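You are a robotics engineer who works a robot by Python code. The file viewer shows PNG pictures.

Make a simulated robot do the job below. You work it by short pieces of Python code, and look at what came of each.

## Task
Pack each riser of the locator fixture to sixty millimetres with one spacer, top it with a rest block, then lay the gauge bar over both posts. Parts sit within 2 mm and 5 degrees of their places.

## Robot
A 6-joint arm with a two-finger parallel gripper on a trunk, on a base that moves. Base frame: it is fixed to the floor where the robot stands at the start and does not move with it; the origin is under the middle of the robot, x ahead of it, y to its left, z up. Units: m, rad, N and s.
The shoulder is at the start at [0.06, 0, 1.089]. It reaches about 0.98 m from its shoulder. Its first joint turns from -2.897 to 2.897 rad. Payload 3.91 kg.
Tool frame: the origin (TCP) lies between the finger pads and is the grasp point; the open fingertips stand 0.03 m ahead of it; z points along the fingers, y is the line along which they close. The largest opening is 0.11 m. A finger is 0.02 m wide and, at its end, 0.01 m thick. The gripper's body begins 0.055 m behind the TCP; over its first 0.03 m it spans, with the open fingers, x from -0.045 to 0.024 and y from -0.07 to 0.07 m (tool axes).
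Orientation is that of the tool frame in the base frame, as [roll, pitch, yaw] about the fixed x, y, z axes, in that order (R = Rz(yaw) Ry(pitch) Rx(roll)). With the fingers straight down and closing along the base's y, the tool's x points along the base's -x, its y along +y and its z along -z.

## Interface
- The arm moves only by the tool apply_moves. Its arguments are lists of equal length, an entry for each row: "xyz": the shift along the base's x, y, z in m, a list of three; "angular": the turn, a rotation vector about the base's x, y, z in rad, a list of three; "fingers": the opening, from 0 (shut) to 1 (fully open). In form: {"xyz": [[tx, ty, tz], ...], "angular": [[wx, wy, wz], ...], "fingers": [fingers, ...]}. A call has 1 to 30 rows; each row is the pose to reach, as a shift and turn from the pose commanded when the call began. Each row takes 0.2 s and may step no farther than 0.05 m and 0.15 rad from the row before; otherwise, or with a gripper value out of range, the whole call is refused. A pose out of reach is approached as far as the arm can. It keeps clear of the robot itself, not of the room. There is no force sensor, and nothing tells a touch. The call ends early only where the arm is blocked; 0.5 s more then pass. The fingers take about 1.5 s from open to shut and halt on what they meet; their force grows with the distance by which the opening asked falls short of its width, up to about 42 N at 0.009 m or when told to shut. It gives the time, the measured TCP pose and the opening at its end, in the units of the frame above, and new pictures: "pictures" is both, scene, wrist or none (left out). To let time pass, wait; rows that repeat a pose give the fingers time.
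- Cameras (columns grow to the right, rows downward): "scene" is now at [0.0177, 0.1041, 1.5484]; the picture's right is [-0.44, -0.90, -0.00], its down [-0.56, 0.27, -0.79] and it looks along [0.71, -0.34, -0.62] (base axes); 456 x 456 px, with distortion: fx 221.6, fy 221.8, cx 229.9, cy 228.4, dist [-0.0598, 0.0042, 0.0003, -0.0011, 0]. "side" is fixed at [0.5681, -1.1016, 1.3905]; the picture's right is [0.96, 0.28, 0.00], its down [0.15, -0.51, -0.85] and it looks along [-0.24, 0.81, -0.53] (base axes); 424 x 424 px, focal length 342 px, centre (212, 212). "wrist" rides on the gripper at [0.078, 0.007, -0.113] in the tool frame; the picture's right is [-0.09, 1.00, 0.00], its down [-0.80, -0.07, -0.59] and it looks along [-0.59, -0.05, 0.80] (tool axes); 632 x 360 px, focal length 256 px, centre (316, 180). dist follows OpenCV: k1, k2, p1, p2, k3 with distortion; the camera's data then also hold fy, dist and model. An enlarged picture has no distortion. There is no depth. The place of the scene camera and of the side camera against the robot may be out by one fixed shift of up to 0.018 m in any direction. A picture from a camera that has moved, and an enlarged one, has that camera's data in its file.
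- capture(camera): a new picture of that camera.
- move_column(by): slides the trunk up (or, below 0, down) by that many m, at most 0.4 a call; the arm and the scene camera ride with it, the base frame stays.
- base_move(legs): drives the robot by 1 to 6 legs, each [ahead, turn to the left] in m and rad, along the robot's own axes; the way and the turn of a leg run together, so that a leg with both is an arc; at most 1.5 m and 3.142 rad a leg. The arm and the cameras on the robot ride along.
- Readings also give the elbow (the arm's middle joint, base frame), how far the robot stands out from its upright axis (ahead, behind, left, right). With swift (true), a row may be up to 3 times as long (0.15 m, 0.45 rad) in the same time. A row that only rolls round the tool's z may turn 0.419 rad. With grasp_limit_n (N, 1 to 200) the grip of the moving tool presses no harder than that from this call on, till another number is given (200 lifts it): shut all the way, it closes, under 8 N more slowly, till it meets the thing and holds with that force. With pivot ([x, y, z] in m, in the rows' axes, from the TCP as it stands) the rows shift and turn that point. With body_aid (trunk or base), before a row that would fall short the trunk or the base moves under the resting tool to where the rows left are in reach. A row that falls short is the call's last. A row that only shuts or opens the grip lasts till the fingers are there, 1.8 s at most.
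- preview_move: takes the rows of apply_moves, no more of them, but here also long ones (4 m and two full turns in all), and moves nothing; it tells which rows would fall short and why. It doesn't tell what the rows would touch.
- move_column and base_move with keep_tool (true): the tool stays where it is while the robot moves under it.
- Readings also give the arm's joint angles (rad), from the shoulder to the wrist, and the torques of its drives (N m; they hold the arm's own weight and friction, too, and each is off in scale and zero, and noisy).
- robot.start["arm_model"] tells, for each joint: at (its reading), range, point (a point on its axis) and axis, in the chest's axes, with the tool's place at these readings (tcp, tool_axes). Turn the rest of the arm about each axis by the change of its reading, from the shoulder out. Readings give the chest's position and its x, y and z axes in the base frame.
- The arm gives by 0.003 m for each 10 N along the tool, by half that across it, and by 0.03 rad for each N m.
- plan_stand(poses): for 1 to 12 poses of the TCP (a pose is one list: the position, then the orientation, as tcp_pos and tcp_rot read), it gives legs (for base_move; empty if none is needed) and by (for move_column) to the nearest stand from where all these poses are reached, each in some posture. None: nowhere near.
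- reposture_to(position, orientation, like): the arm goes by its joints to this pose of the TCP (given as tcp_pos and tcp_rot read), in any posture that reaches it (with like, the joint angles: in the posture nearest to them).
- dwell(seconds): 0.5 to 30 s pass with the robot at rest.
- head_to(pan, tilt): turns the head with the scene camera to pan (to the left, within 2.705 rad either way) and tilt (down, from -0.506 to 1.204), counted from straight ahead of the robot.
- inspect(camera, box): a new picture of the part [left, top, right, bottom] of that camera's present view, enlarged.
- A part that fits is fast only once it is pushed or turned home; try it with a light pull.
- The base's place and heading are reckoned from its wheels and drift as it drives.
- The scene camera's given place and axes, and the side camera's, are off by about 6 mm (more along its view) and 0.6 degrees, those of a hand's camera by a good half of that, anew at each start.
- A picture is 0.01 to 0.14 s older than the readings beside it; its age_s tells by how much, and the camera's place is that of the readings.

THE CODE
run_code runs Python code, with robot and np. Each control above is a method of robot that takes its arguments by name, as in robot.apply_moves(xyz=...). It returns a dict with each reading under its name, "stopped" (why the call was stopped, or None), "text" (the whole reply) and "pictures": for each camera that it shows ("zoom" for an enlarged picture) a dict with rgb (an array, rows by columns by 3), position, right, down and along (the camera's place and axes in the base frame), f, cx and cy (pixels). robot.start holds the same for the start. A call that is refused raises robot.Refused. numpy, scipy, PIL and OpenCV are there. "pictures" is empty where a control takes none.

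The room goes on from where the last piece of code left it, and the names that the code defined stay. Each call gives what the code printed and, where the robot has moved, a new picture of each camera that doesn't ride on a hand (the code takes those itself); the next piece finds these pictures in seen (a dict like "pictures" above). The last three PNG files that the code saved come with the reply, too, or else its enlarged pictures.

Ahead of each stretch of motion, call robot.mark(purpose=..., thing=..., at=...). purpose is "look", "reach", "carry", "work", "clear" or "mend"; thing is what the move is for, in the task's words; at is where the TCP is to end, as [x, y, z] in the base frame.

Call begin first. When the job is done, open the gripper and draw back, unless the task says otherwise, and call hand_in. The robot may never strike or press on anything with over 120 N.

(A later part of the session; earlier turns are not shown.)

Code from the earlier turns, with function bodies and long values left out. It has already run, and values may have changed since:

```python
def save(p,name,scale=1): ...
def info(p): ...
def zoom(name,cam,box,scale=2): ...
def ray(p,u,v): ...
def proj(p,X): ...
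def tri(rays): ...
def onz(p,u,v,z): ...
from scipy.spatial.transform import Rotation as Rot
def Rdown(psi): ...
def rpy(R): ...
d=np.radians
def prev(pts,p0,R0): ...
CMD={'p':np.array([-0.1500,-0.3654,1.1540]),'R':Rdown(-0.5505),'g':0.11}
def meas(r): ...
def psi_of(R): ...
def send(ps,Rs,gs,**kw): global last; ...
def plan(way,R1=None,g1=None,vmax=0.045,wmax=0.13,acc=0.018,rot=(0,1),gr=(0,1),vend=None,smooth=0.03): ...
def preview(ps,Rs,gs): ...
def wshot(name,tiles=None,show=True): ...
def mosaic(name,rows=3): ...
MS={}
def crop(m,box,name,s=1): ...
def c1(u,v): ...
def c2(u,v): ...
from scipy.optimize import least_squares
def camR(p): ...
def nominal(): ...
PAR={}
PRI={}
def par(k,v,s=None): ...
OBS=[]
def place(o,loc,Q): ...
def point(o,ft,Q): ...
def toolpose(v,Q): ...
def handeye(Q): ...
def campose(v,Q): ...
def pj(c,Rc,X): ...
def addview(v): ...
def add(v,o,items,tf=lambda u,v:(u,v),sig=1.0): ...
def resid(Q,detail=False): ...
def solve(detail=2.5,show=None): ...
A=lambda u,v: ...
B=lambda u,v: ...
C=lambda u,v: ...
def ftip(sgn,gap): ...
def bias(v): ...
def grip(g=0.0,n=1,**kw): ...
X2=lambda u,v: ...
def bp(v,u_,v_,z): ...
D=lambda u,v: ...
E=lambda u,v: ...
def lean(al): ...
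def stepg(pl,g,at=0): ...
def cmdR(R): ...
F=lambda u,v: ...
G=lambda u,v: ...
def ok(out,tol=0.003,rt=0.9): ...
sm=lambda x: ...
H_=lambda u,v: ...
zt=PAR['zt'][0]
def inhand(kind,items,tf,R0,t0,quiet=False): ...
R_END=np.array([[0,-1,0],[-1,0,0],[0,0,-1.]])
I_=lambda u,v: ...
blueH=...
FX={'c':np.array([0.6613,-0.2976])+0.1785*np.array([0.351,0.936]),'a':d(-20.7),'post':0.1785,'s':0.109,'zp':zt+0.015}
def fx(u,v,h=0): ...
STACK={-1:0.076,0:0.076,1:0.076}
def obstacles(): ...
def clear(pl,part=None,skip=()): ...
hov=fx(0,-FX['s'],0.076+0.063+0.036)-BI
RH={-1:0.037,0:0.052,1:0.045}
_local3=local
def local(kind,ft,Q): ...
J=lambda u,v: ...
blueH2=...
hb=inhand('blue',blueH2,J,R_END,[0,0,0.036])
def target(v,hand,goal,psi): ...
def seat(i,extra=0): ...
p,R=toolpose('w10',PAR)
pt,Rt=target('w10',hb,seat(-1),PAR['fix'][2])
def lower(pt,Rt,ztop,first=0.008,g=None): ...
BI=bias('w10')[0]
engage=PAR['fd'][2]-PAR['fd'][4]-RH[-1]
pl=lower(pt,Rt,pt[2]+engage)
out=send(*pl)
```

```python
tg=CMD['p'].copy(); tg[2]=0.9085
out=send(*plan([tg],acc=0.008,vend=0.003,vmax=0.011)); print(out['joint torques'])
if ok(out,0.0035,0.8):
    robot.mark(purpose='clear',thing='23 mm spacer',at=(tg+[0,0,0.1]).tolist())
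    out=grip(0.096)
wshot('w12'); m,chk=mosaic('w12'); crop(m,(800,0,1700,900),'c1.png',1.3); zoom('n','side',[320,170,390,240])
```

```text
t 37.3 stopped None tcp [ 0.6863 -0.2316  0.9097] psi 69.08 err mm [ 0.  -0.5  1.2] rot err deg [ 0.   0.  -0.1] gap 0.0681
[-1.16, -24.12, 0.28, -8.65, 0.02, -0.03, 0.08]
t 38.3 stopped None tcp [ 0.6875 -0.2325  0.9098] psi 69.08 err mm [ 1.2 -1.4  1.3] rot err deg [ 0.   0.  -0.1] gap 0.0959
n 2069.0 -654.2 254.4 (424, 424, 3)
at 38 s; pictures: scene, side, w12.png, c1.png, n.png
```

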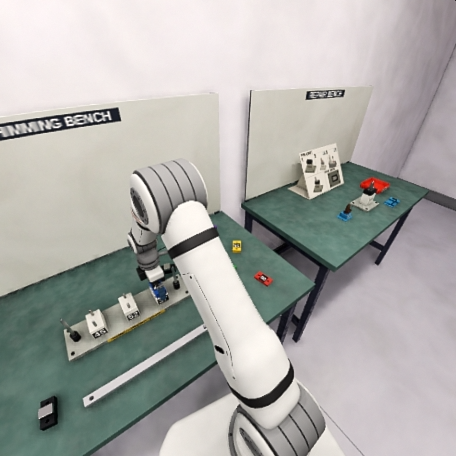

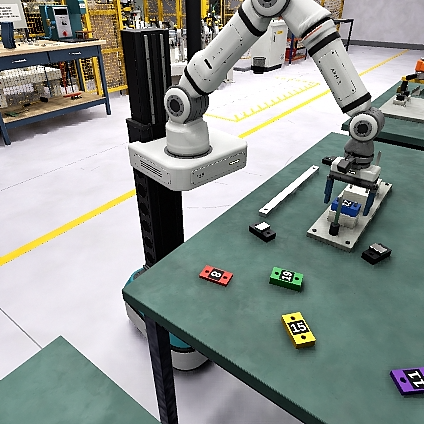

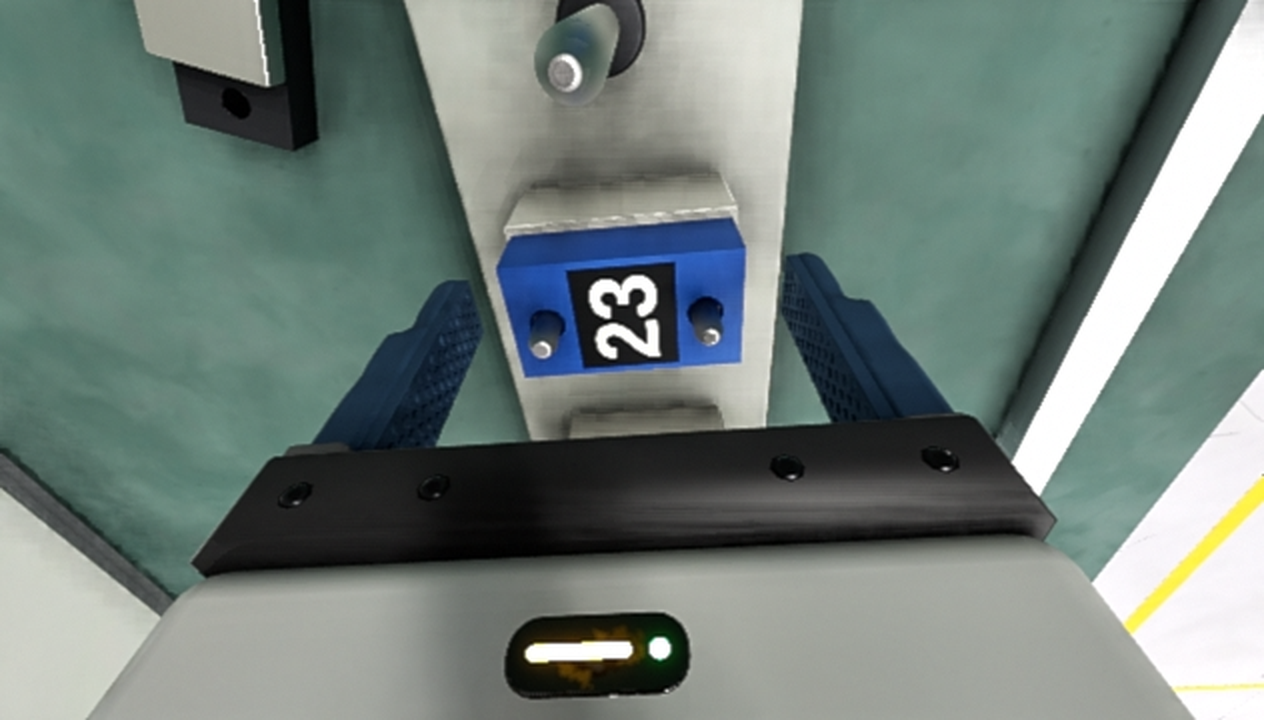

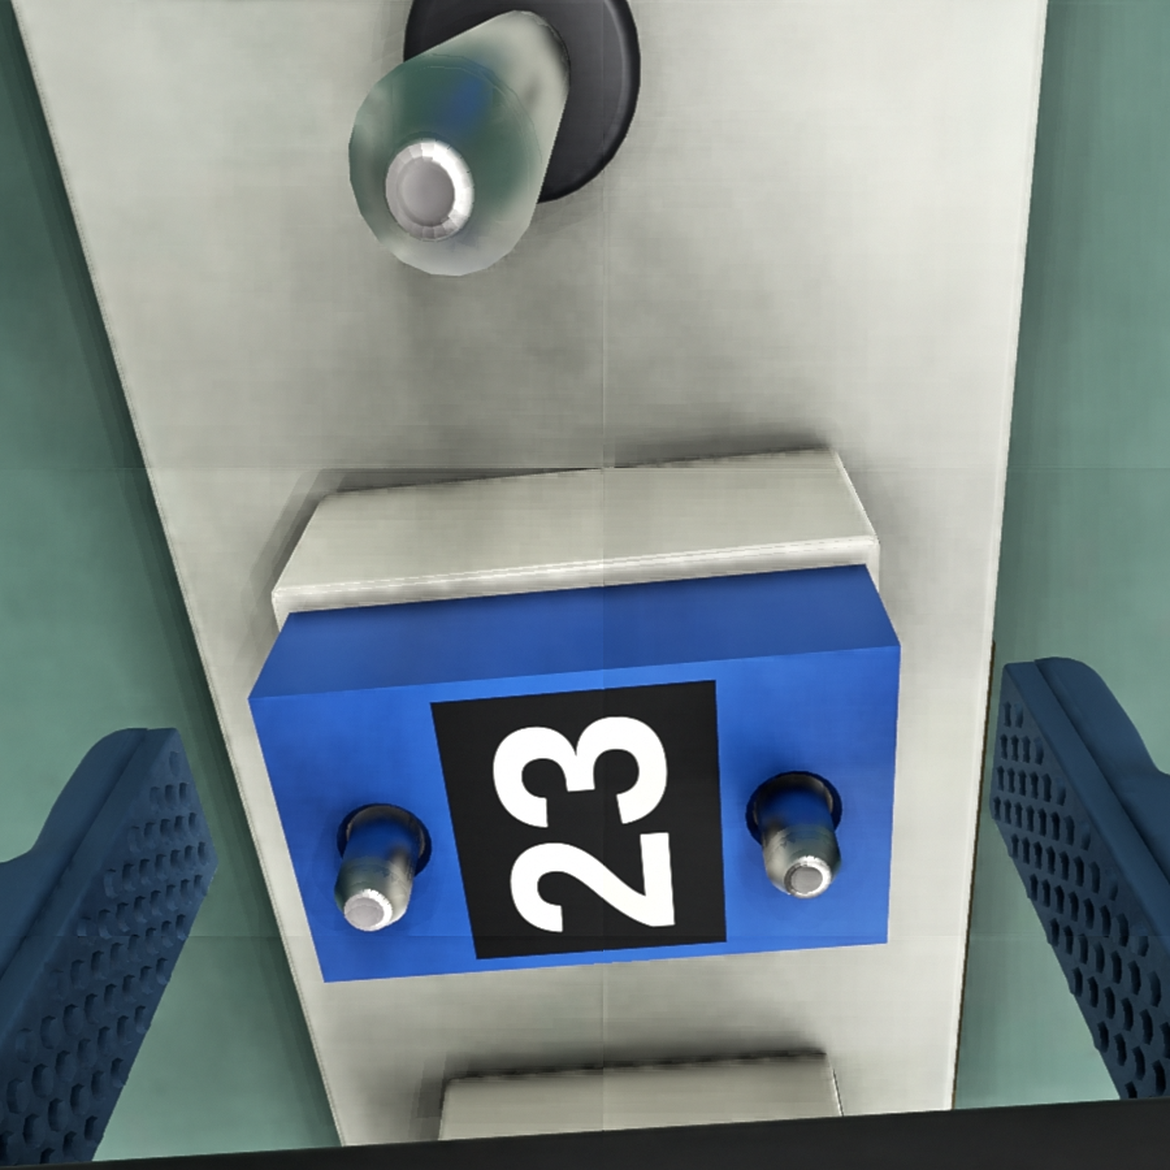

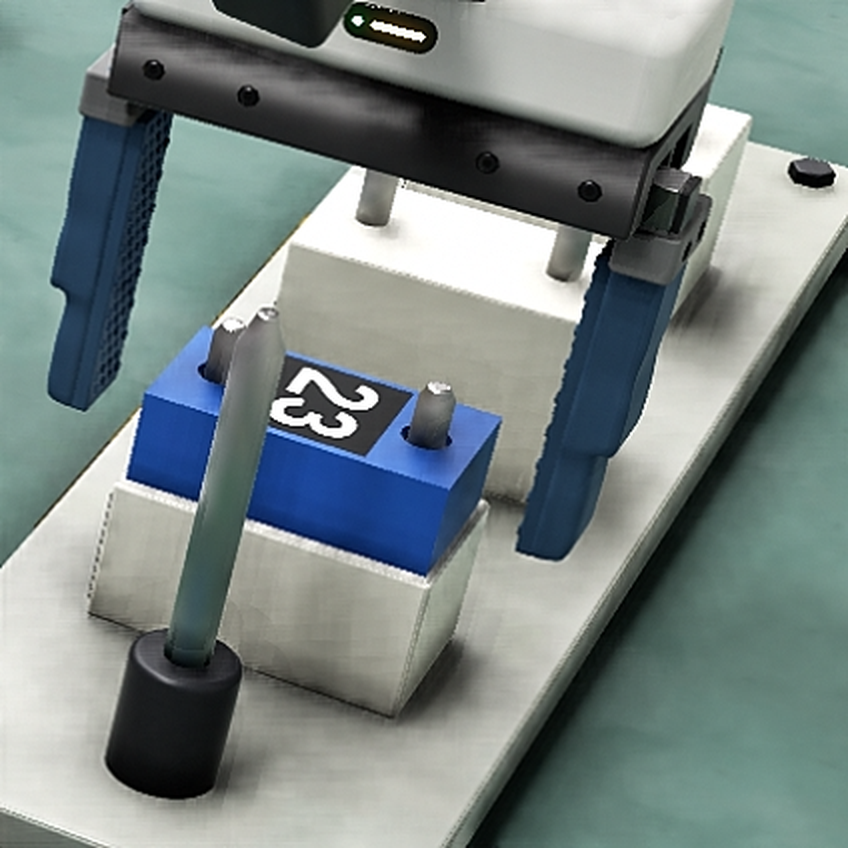

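```python
_local4=local
ONR={}
def local(kind,ft,Q):
    if kind in ONR:
        base,i,extra=ONR[kind]; return _local4(base,ft,Q)+np.array([0,0,Q['fd'][4]+RH[i]+extra])
    return _local4(kind,ft,Q)
ONR['blueP']=('blue',-1,0); par('blueP',[*seat(-1)[:2],PAR['fix'][2]],1)
K=lambda u,v:(800+u/1.3,v/1.3)
add('w12','blueP',[(('t',1,-1),(248,699)),(('t',-1,-1),(901,645)),(('t',-1,1),(887.5,942)),(('t',1,1),(325,982.5)),(('b',1,-1),(290,613)),(('b',-1,-1),(866,564))],K)
add('w12','fix',[(('pin',-1,1),(364,912)),(('pin',-1,-1),(806.5,878))],K); add('w12','fix',[(('post',-1),(426,192))],K,2.)
add('w12','fix',[(('rt',-1,1,-1),(271,595)),(('rt',-1,-1,-1),(879,541)),(('rb',-1,1,-1),(326,494)),(('rb',-1,-1,-1),(833,449)),(('rb',0,1,-1),(448,1079)),(('rb',0,-1,-1),(825,1052))],K,2.5)
add('w12','k2',[(('t',1,1),(294.5,150.5)),(('t',1,-1),(185,123)),(('b',1,1),(318,141))],X2,2.)
solve(show=['he_t','he_r','zt','sp','fix','fd','rd','blueP','k2','yellow'])
print('seat',seat(-1),'bias',(bias('w12')[0]*1e3).round(2),np.degrees(bias('w12')[1]).round(2))
def updFX():
    global zt
    zt=PAR['zt'][0]; FX.update(c=PAR['fix'][:2].copy(),a=PAR['fix'][2],post=PAR['fd'][1],s=PAR['fd'][0],zp=zt+PAR['fd'][4])
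updFX(); BI=np.array([0.0006,-0.0008,0.0004]); BR=Rot.from_rotvec(np.radians([0.06,0.07,0.05])).as_matrix()
cY=place('yellow',[0,0,0],PAR); pre=cY+[0,0,0.015+0.028+0.030]-BI
pl=plan([CMD['p']+[0,0,0.095],[0.655,-0.33,1.015],pre+[0.006,0.09,0.075],pre+[0,0.004,0.02],pre],cmdR(Rdown(PAR['yellow'][2]+np.pi/2)),rot=(0.25,0.9),smooth=0.04)
robot.mark(purpose='reach',thing='15 mm spacer',at=(cY+[0,0,0.033]).tolist())
if clear(pl)>0.009 and preview(*pl):
    out=send(*pl); ok(out); wshot('w13'); m,chk=mosaic('w13'); crop(m,(900,200,1650,700),'c1.png',2)
```

```text
rms 0.58
w12 k2 ('t', 1, 1) [-3.1  3.8]
tool f-110 [ 3.2 -0.9]
he_t [1.14 1.53 0.04] +- [0.26 0.2  0.53]
he_r [ 0.68  4.46 -4.96] +- [0.82 0.97 1.45]
zt [819.53] +- [0.44]
sp [68.01 37.97 46.08] +- [0.13 0.1  0.1 ]
fix [ 725.24 -130.09 -360.6 ] +- [0.47 0.56 1.88]
fd [110.04 179.88  89.08 131.81  16.04] +- [0.37 0.52 0.48 0.55 0.41]
rd [71.09 42.87] +- [0.32 0.44]
blueP [ 686.13 -233.02 -359.86] +- [0.33 0.31 2.52]
k2 [ 766.74 -348.56  839.29] +- [0.37 0.32 2.25]
yellow [  593.6   -637.12 -1054.02] +- [0.5  0.6  3.16]
seat [ 0.68641976 -0.23304742  0.87256804] bias [ 0.29 -0.53  1.33] [-0.04  0.01 -0.12]
clearance {'post-1': (np.float64(0.042), 'body', 0), 'riser-1': (np.float64(0.012), 'f+', 1)}
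15 rows: every row is in reach
t 41.9 stopped None tcp [ 0.593  -0.6372  0.8931] psi 29.48 err mm [-0.  -0.9  1. ] rot err deg [ 0.09 -0.05 -0.08] gap 0.0959
at 42 s; pictures: scene, side, w13.png, c1.png
```

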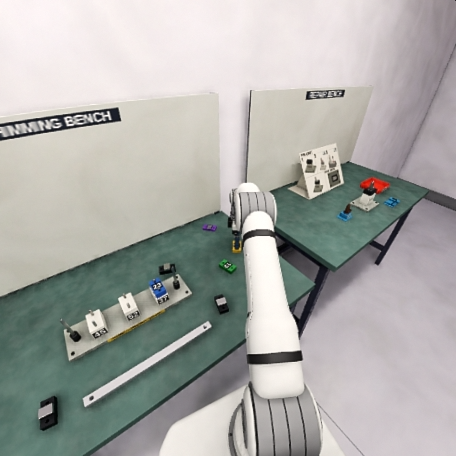

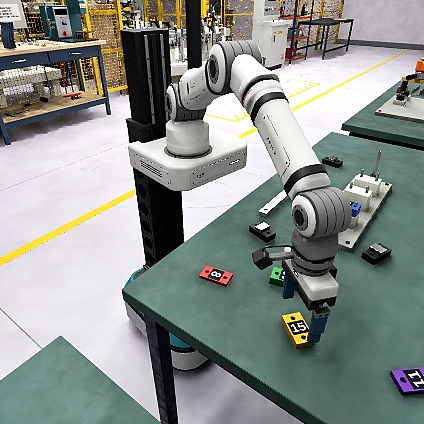

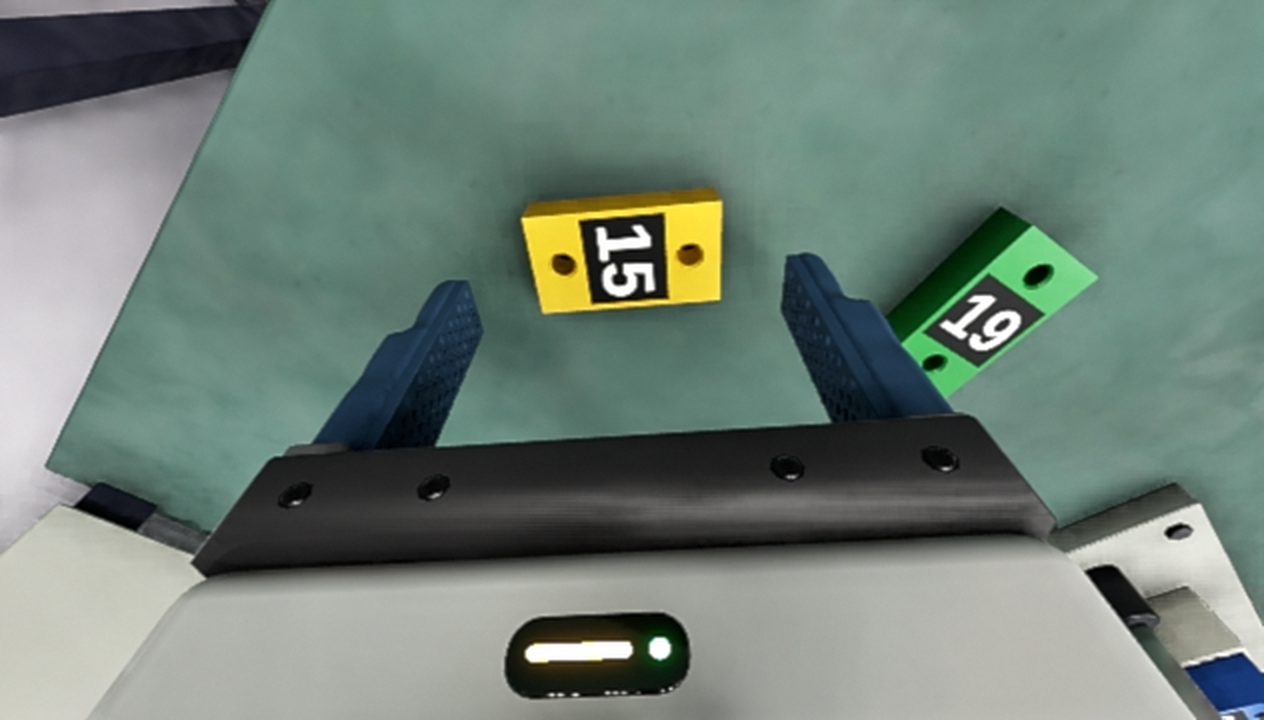

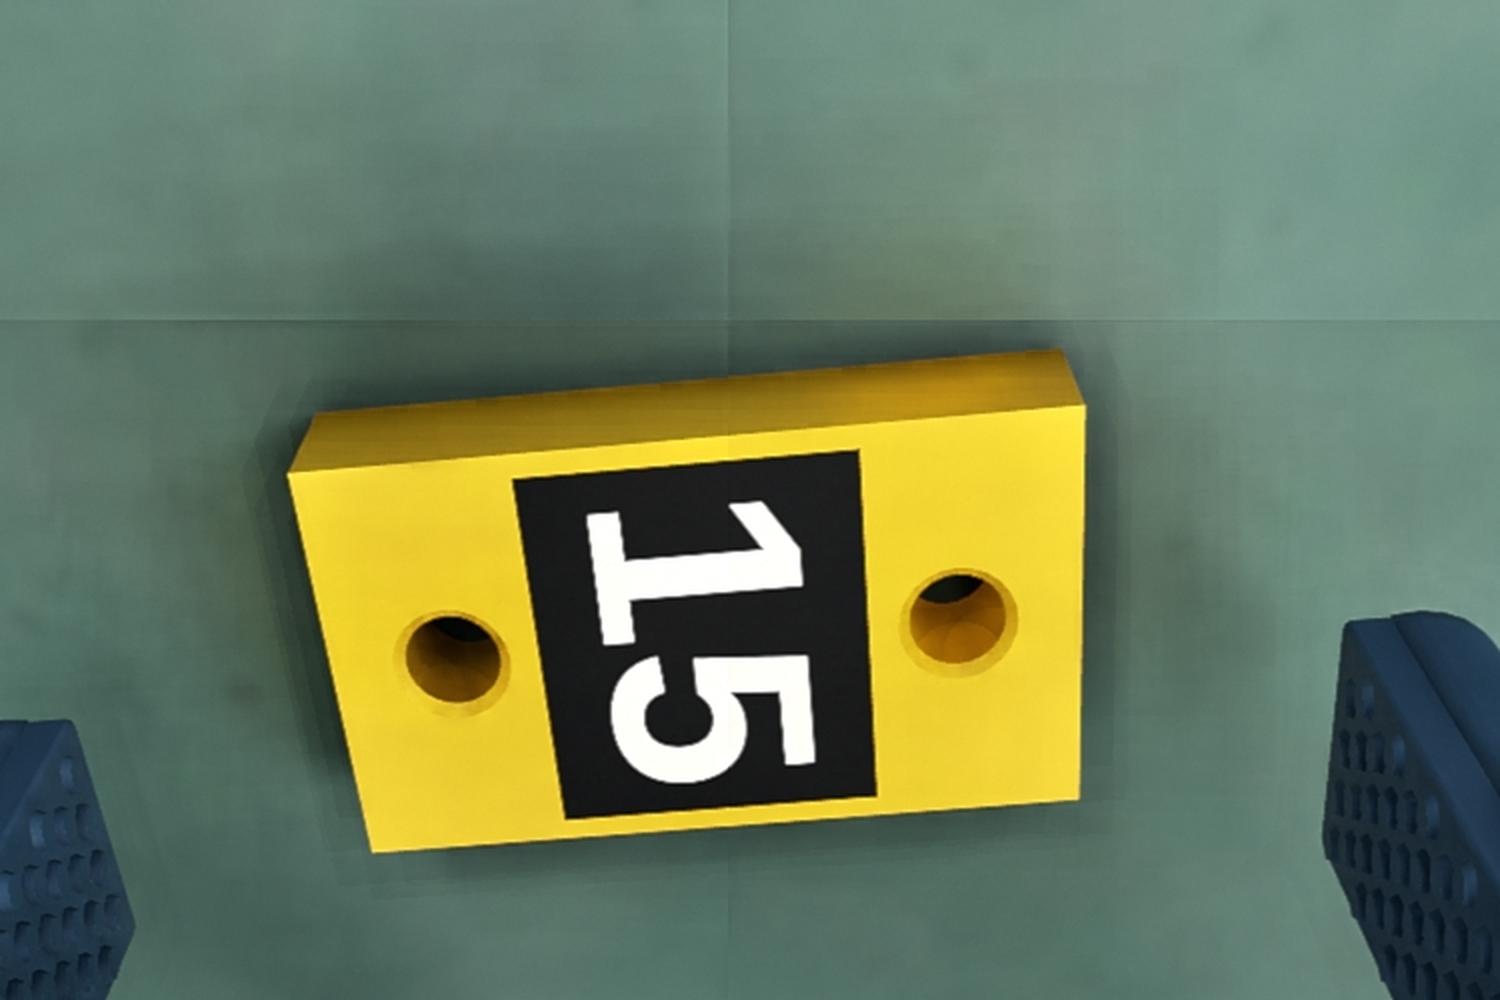

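```python
def std(tl,tr,br,bl,btl,btr,hl=None,hr=None):
    it=[(('t',1,-1),tl),(('t',-1,-1),tr),(('t',-1,1),br),(('t',1,1),bl),(('b',1,-1),btl),(('b',-1,-1),btr),(('h',1),hl),(('h',-1),hr)]
    return [(f,uv) for f,uv in it if uv is not None]
I2=lambda u,v:(900+u/2,200+v/2)
add('w13','yellow',std((287,474),(1086,405),(1080,799),(373,853),(316,412),(1063,348),(452,663),(959.5,622)),I2)
add('w13','green',[(('t',-1,-1),(1031,225)),(('t',-1,1),(1098,277)),(('b',-1,-1),(1002,207)),(('h',-1),(1039,275))],X2,2.)
solve(show=['zt','yellow']); updFX()
def grasp_at(v,obj,tipz,dpsi=np.pi/2,force=35,close=True):
    b_,br_=bias(v); c=place(obj,[0,0,tipz+0.030],PAR)-b_; Rg=Rot.from_rotvec(br_).as_matrix().T@Rdown(PAR[obj][2]+dpsi)
    print('bias',(b_*1e3).round(2),'shift',((c-CMD['p'])*1e3).round(1),np.degrees(Rot.from_matrix(Rg@CMD['R'].T).as_rotvec()).round(2))
    mid=c.copy(); mid[2]=c[2]+0.5*(CMD['p'][2]-c[2])
    out=send(*plan([mid,c],Rg,rot=(0,0.5),acc=0.007,vend=0.004,vmax=0.013,smooth=0.008))
    if ok(out,0.003) and close: out=grip(0.0,grasp_limit_n=force)
    return out
out=grasp_at('w13','yellow',0.0035)
wshot('w14')
```

```text
rms 0.62
w12 k2 ('t', 1, 1) [-3.2  3.8]
w13 green ('t', -1, -1) [4.  0.5]
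w13 green ('b', -1, -1) [-2.9 -2.9]
w13 green ('h', -1) [-1.9  2.7]
tool f-110 [ 3.  -0.8]
zt [819.61] +- [0.44]
yellow [  593.59  -636.93 -1052.95] +- [0.39 0.4  2.14]
bias [-0.58 -0.33  0.27] shift [  1.2  -0.3 -39.3] [0.   0.08 0.19]
t 43.6 stopped None tcp [ 0.5946 -0.6374  0.8523] psi 29.48 err mm [ 0.4 -0.8 -0.5] rot err deg [-0.02 -0.18 -0.27] gap 0.0959
t 44.9 stopped None tcp [ 0.595  -0.6374  0.8527] psi 29.48 err mm [ 0.8 -0.8 -0.1] rot err deg [ 0.08 -0.12 -0.27] gap 0.0677
at 45 s; pictures: scene, side, w14.png
```

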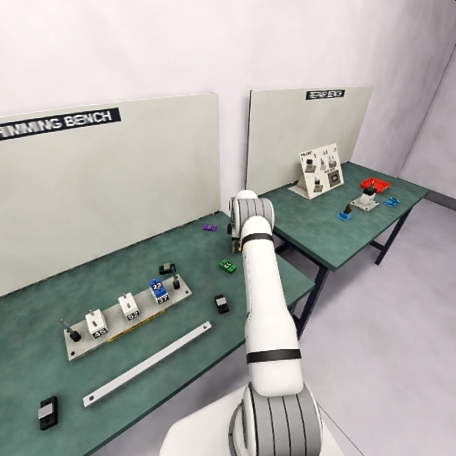

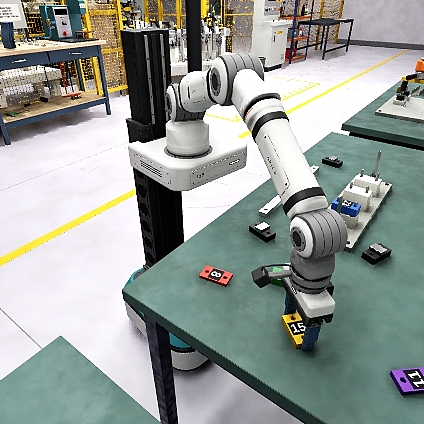

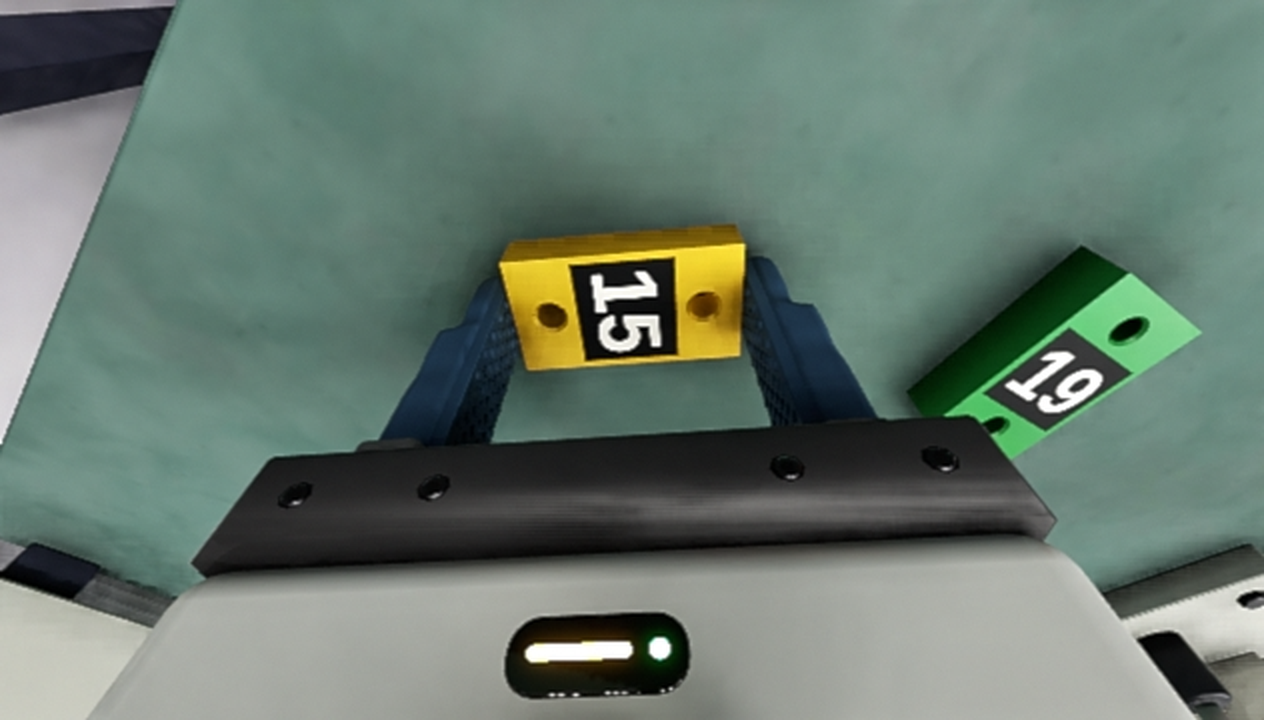

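```python
BI=np.array([0.0005,-0.0004,0.001]); BR=np.eye(3)
hov=seat(1); hov[2]=zt+PAR['fd'][2]+0.060+0.033; hov-=BI
pl=plan([CMD['p']+[0,0,0.05],[0.625,-0.47,0.99],[0.67,-0.29,1.025],hov+[-0.02,-0.055,0.018],hov],Rdown(FX['a']+np.pi/2),rot=(0.08,0.8),smooth=0.04)
robot.mark(purpose='carry',thing='15 mm spacer to riser 45',at=(seat(1)+[0,0,0.033]).tolist())
if clear(pl,(0.019,0.034,0.034))>0.015 and preview(*pl):
    out=send(*pl); ok(out); wshot('w15'); m,chk=mosaic('w15'); crop(m,(800,0,1700,900),'c1.png',1.5)
```

```text
clearance {'post-1': (np.float64(0.029), 'part', 9), 'post1': (np.float64(0.047), 'part', 17)}
18 rows: every row is in reach
t 49.0 stopped None tcp [ 0.7637 -0.0261  1.0017] psi 69.36 err mm [0.1 0.7 1.2] rot err deg [-0.16 -0.1   0.03] gap 0.0677
at 49 s; pictures: scene, side, w15.png, c1.png
```

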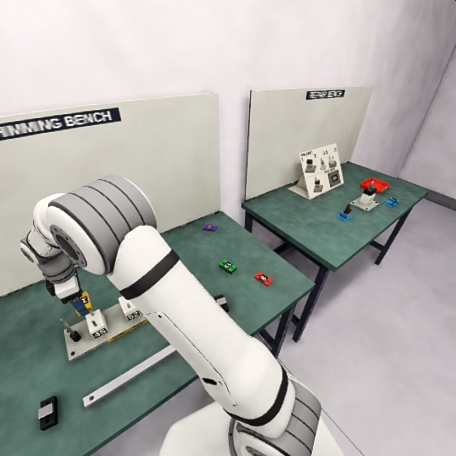

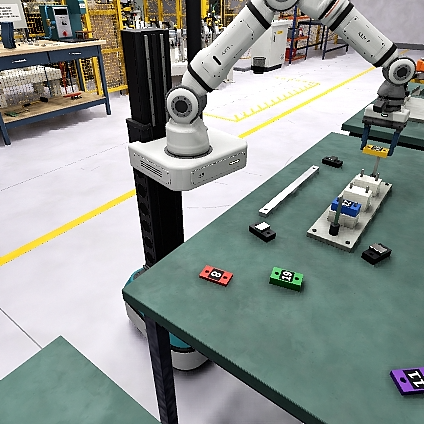

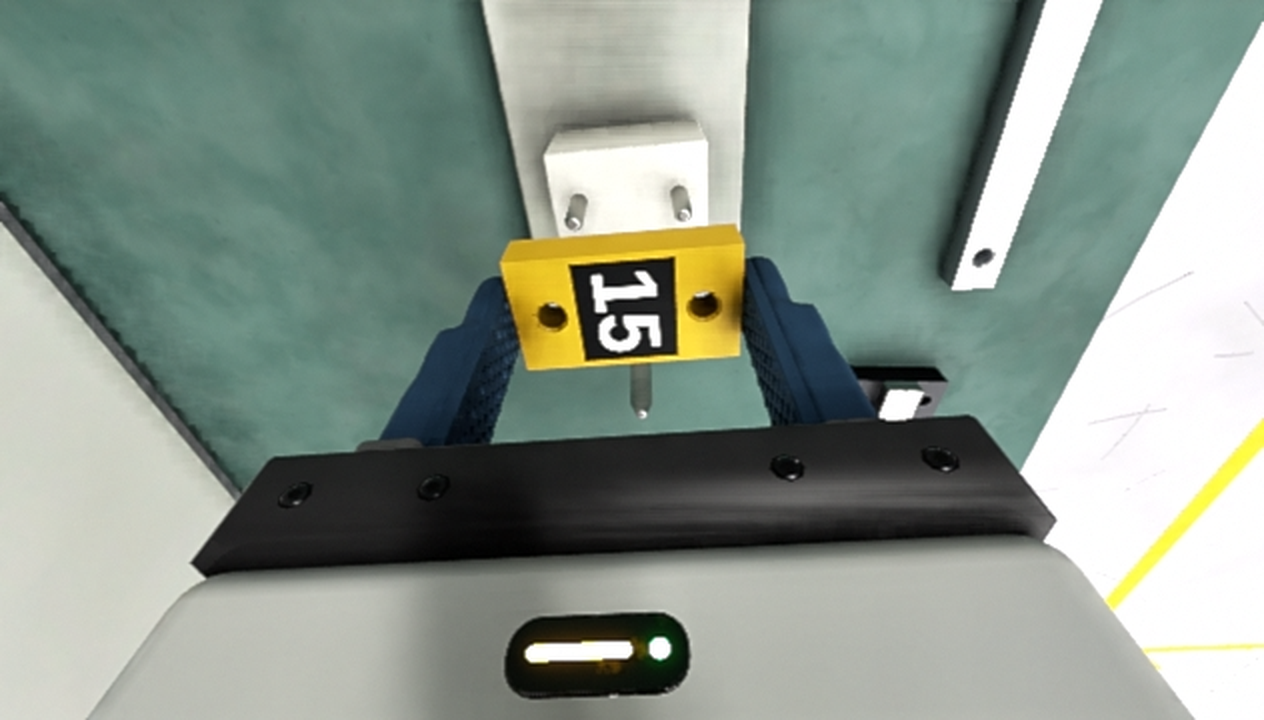

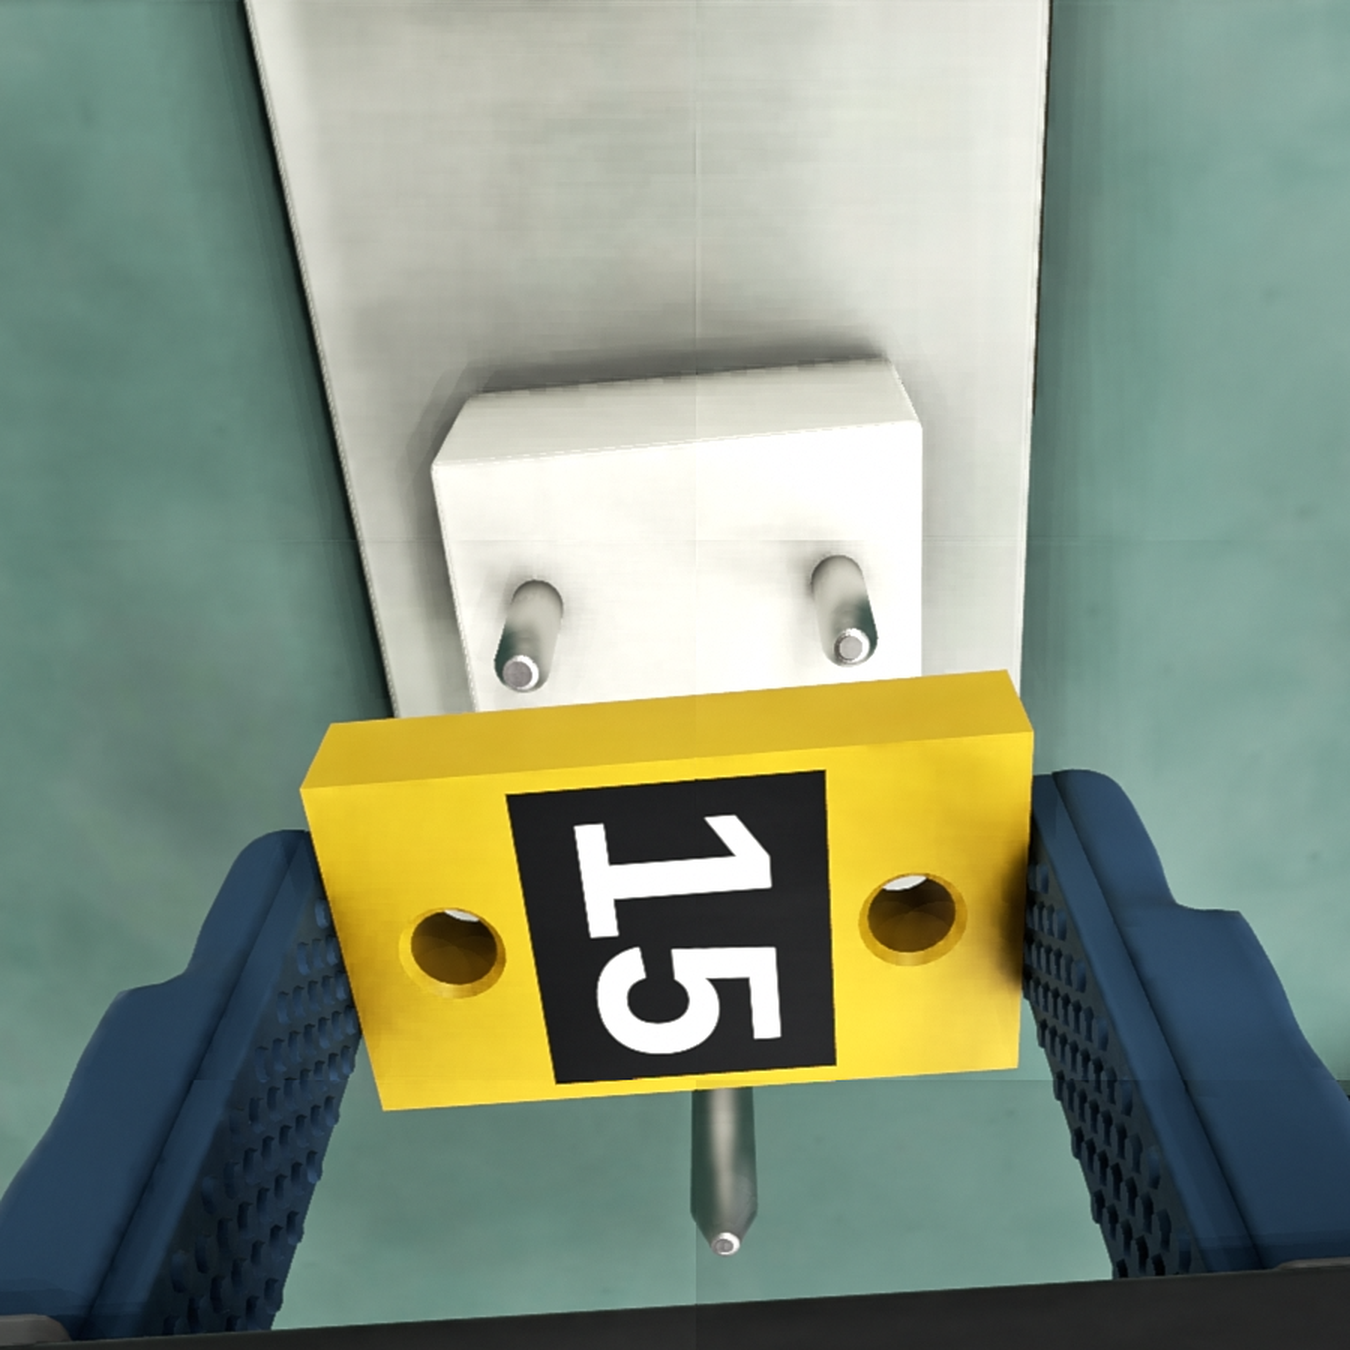

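```python
crop(MS['w15'],(1650,400,2150,880),'c1.png',2.5)
```

```text
at 49 s; pictures: c1.png
```

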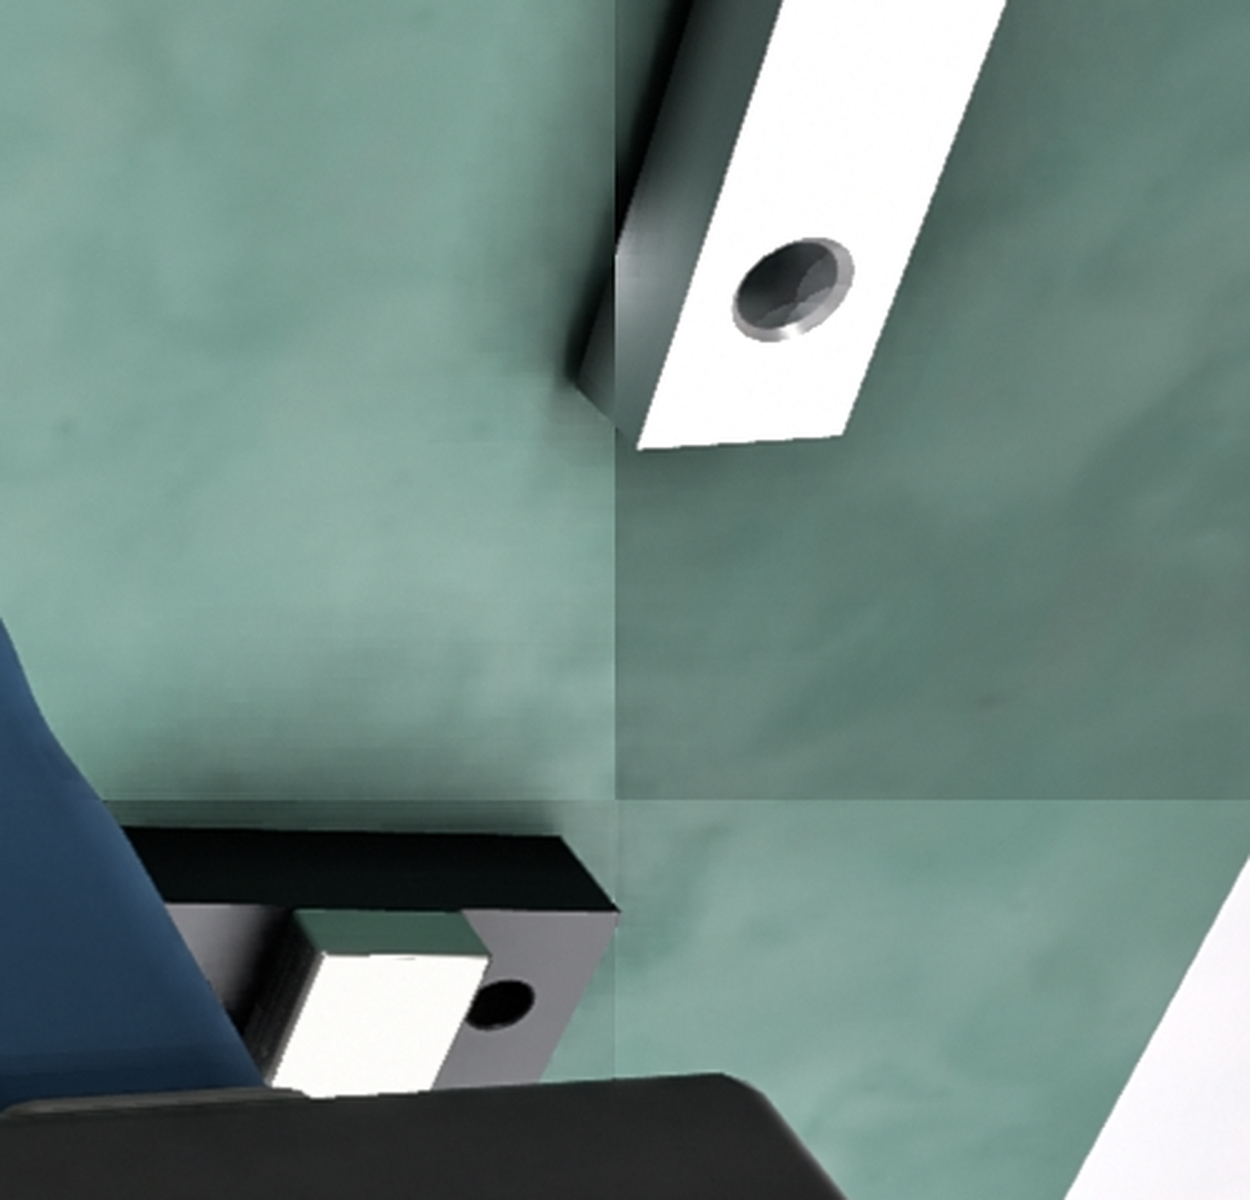

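```python
L_=lambda u,v:(800+u/1.5,v/1.5); M_=lambda u,v:(1650+u/2.5,400+v/2.5)
add('w15','fix',[(('pin',1,1),(518,674)),(('pin',1,-1),(850.5,648)),(('post',1),(724.5,1246))],L_)
add('w15','fix',[(('rt',1,1,-1),(431,465)),(('rt',1,-1,-1),(921,422)),(('rb',1,1,-1),(471,396)),(('rb',1,-1,-1),(890,358))],L_,2.)
add('w15','bar',[(('t',1,-1),(638,449)),(('t',1,1),(842,434)),(('b',1,-1),(578,385)),(('h',1),(793.5,289.5))],M_)
par('k3',[0.655,0.185,d(-27)],np.array([1,1,0.03]))
add('w15','k3',[(('t',-1,-1),(620,912)),(('b',-1,-1),(560,836)),(('h',-1),(499,1004))],M_)
solve(show=['he_t','he_r','zt','sp','fix','fd','bd','bar','k3']); updFX()
hy=inhand('yellow',std((300.5,789),(1033.5,730.5),(1018,1067),(384,1110.5),(331,724),(1006.5,670),(452.5,953),(913.5,919)),L_,R_END,[0,0,0.034])
def insert(v,hand,i,extra,psi=None,press=0.0008):
    global BI
    BI=bias(v)[0]; print('bias',(BI*1e3).round(2),np.degrees(bias(v)[1]).round(2))
    pt,Rt=target(v,hand,seat(i,extra),PAR['fix'][2]); print('shift',((pt-CMD['p'])*1e3).round(2),np.degrees(Rot.from_matrix(Rt@CMD['R'].T).as_rotvec()).round(2))
    engage=PAR['fd'][2]-PAR['fd'][4]-RH[i]-extra
    pl=lower(pt,Rt,pt[2]+engage); out=send(*pl); print(out['joint torques'])
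    if not ok(out,0.0028,0.6): return False
    tg=pt-[0,0,press]; out=send(*plan([tg],acc=0.008,vend=0.003,vmax=0.011)); print(out['joint torques'])
    return ok(out,0.0035,0.8)
p,R=toolpose('w15',PAR)
errs=[point('fix',('pin',1,sg),PAR)-(p+R@(hy[0]+hy[1]@np.array([sg*0.023,0,0]))) for sg in(-1,1)]; print((np.array(errs)*1e3).round(2))
if np.abs(np.array(errs)[:,:2]).max()<0.004 and insert('w15',hy,1,0):
    robot.mark(purpose='clear',thing='15 mm spacer',at=(CMD['p']+[0,0,0.1]).tolist()); grip(0.096)
wshot('w16'); zoom('n','side',[335,150,405,220])
```

```text
rms 0.61
w12 fix ('rb', 0, 1, -1) [-0.3 -3. ]
w12 k2 ('t', 1, 1) [-3.2  3.9]
w13 green ('t', -1, -1) [4.1 0.5]
w13 green ('b', -1, -1) [-2.9 -2.9]
w13 green ('h', -1) [-1.9  2.8]
tool f-110 [ 3. -1.]
he_t [1.13 1.54 0.15] +- [0.24 0.18 0.49]
he_r [ 0.78  4.65 -5.17] +- [0.75 0.94 1.1 ]
zt [819.63] +- [0.44]
sp [68.01 37.95 46.08] +- [0.1  0.08 0.08]
fix [ 725.05 -130.25 -360.45] +- [0.29 0.32 1.19]
fd [109.85 179.77  88.89 131.97  15.9 ] +- [0.22 0.29 0.43 0.41 0.39]
bd [399.31  24.14  15.52 359.3 ] +- [0.72 0.22 0.29 0.74]
bar [ 533.54  -60.37 1206.95] +- [0.42 0.46 1.66]
k3 [ 663.89  195.84 -463.07] +- [ 0.72  1.15 20.84]
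in hand: bottom centre mm [ 0.85  0.12 33.97] rot deg [ 0.11 -0.12 -0.05] +- [0.09 0.04 0.13] [0.23 0.22 0.12] max res 0.6
[[  0.35  -0.17 -58.99]
 [  0.4   -0.28 -59.21]]
bias [0.17 0.42 1.07] [-0.16 -0.11  0.07]
shift [  0.53  -0.27 -87.09] [ 0.08  0.25 -0.11]
t 50.9 stopped None tcp [ 0.7647 -0.0272  0.9341] psi 69.30 err mm [ 0.6 -0.1  0.7] rot err deg [-0.04  0.01  0.08] gap 0.0677
[1.05, -25.21, 0.33, -9.51, -0.75, 0.01, 0.05]
t 52.0 stopped None tcp [ 0.7655 -0.0269  0.9148] psi 69.25 err mm [1.4 0.2 2.2] rot err deg [-0.06 -0.04  0.03] gap 0.0677
[-0.07, -23.12, 0.19, -7.29, -0.45, 0.5, 0.14]
t 52.8 stopped None tcp [ 0.7638 -0.0286  0.9138] psi 69.25 err mm [-0.3 -1.5  1.2] rot err deg [-0.08 -0.09  0.03] gap 0.0961
n 2069.0 -745.0 375.5 (424, 424, 3)
at 53 s; pictures: scene, side, w16.png, n.png
```

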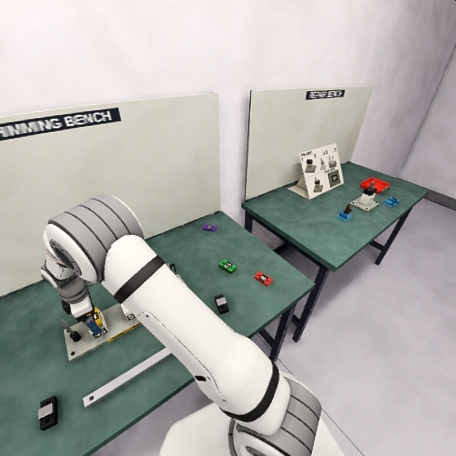

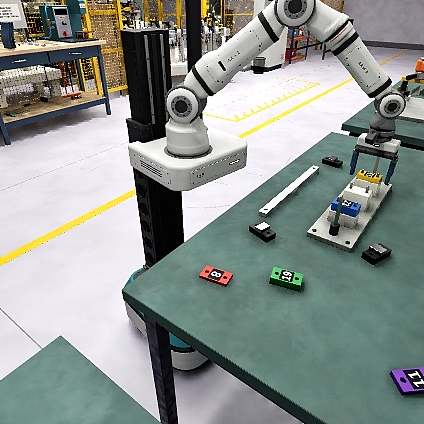

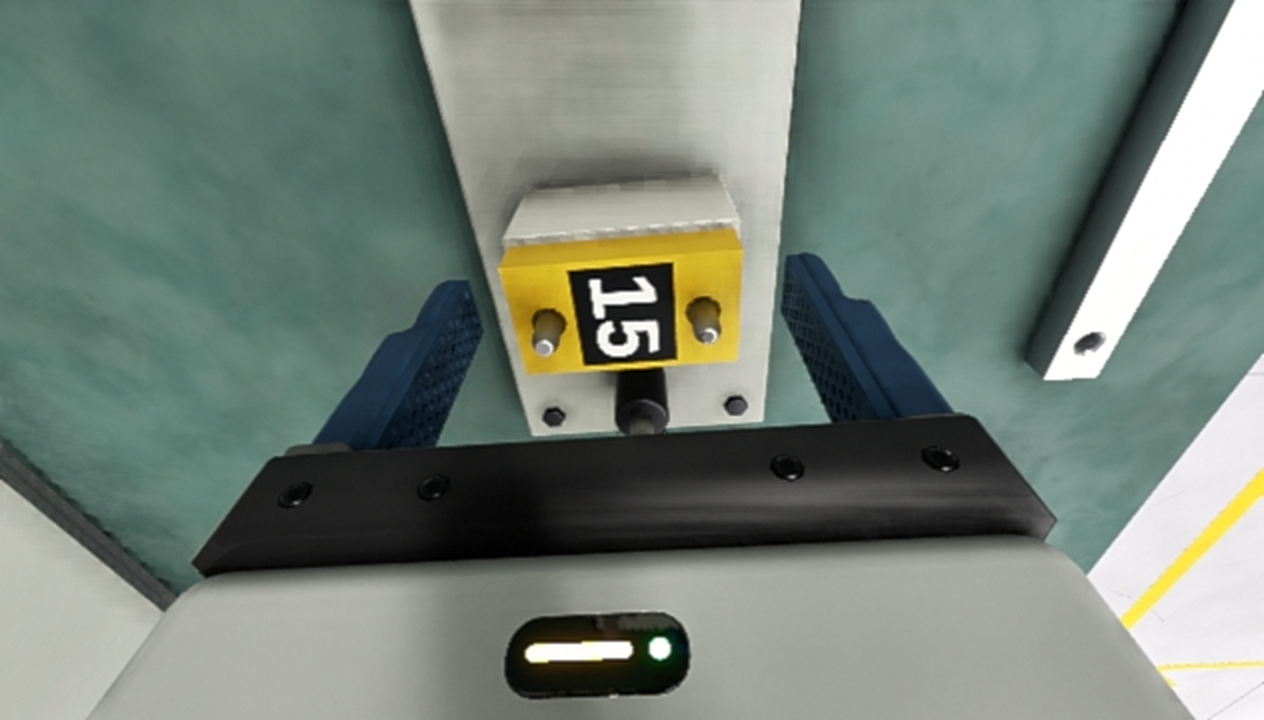

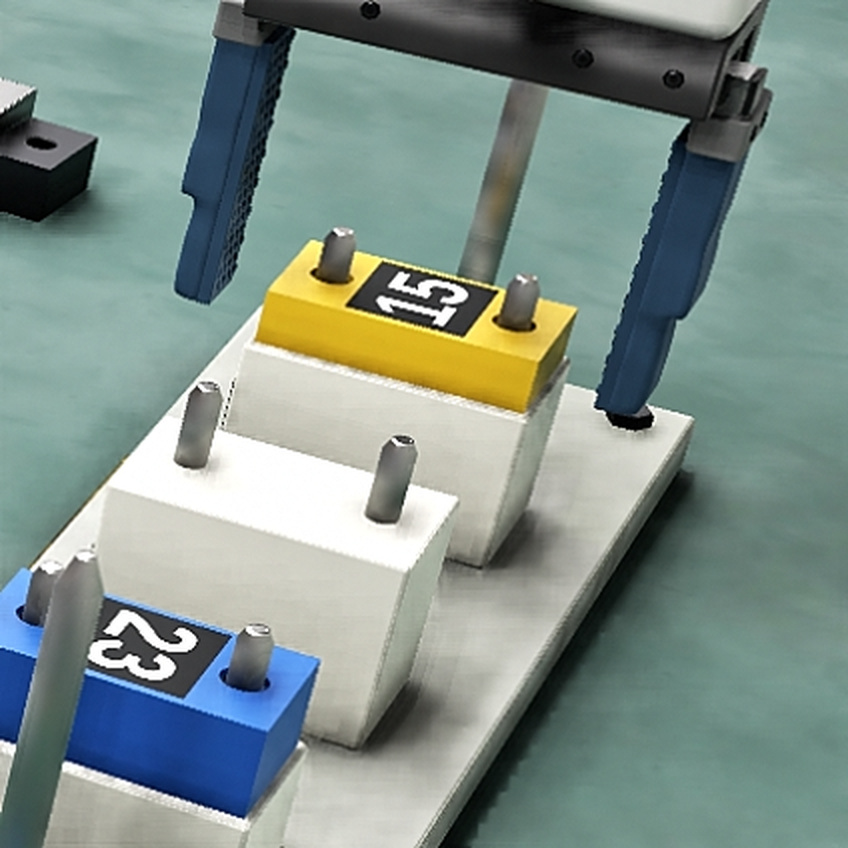

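```python
m,chk=mosaic('w16'); crop(m,(950,300,1600,900),'c2.png',2); crop(m,(2000,560,2350,820),'c3.png',3)
BI=np.array([0.0003,-0.0008,0.0002])
cR=place('red',[0,0,0],PAR); pre=cR+[0,0,0.008+0.030+0.030]-BI
pl=plan([CMD['p']+[0,0,0.07],[0.68,-0.11,0.995],[0.50,-0.37,0.975],pre+[0.012,0.022,0.04],pre],Rdown(PAR['red'][2]+np.pi/2),rot=(0.2,0.9),smooth=0.035)
robot.mark(purpose='reach',thing='8 mm spacer',at=(cR+[0,0,0.032]).tolist())
if clear(pl)>0.009 and preview(*pl):
    out=send(*pl); ok(out); print(out['joint angles']); wshot('w17',show=False); m,chk=mosaic('w17'); crop(m,(900,200,1650,700),'c1.png',2)
```

```text
clearance {'post-1': (np.float64(0.024), 'f-', 9), 'post1': (np.float64(0.025), 'body', 0), 'riser-1': (np.float64(0.044), 'f-', 8), 'riser1': (np.float64(0.011), 'f+', 0)}
19 rows: every row is in reach
t 57.1 stopped None tcp [ 0.4022 -0.532   0.8869] psi 80.48 err mm [ 1.9 -1.3 -0.5] rot err deg [-0.29  0.01  0.17] gap 0.0961
[0.562, 0.674, 0.0, 1.874, -0.002, 0.59, -2.515]
at 57 s; pictures: scene, side, c2.png, c3.png, c1.png
```

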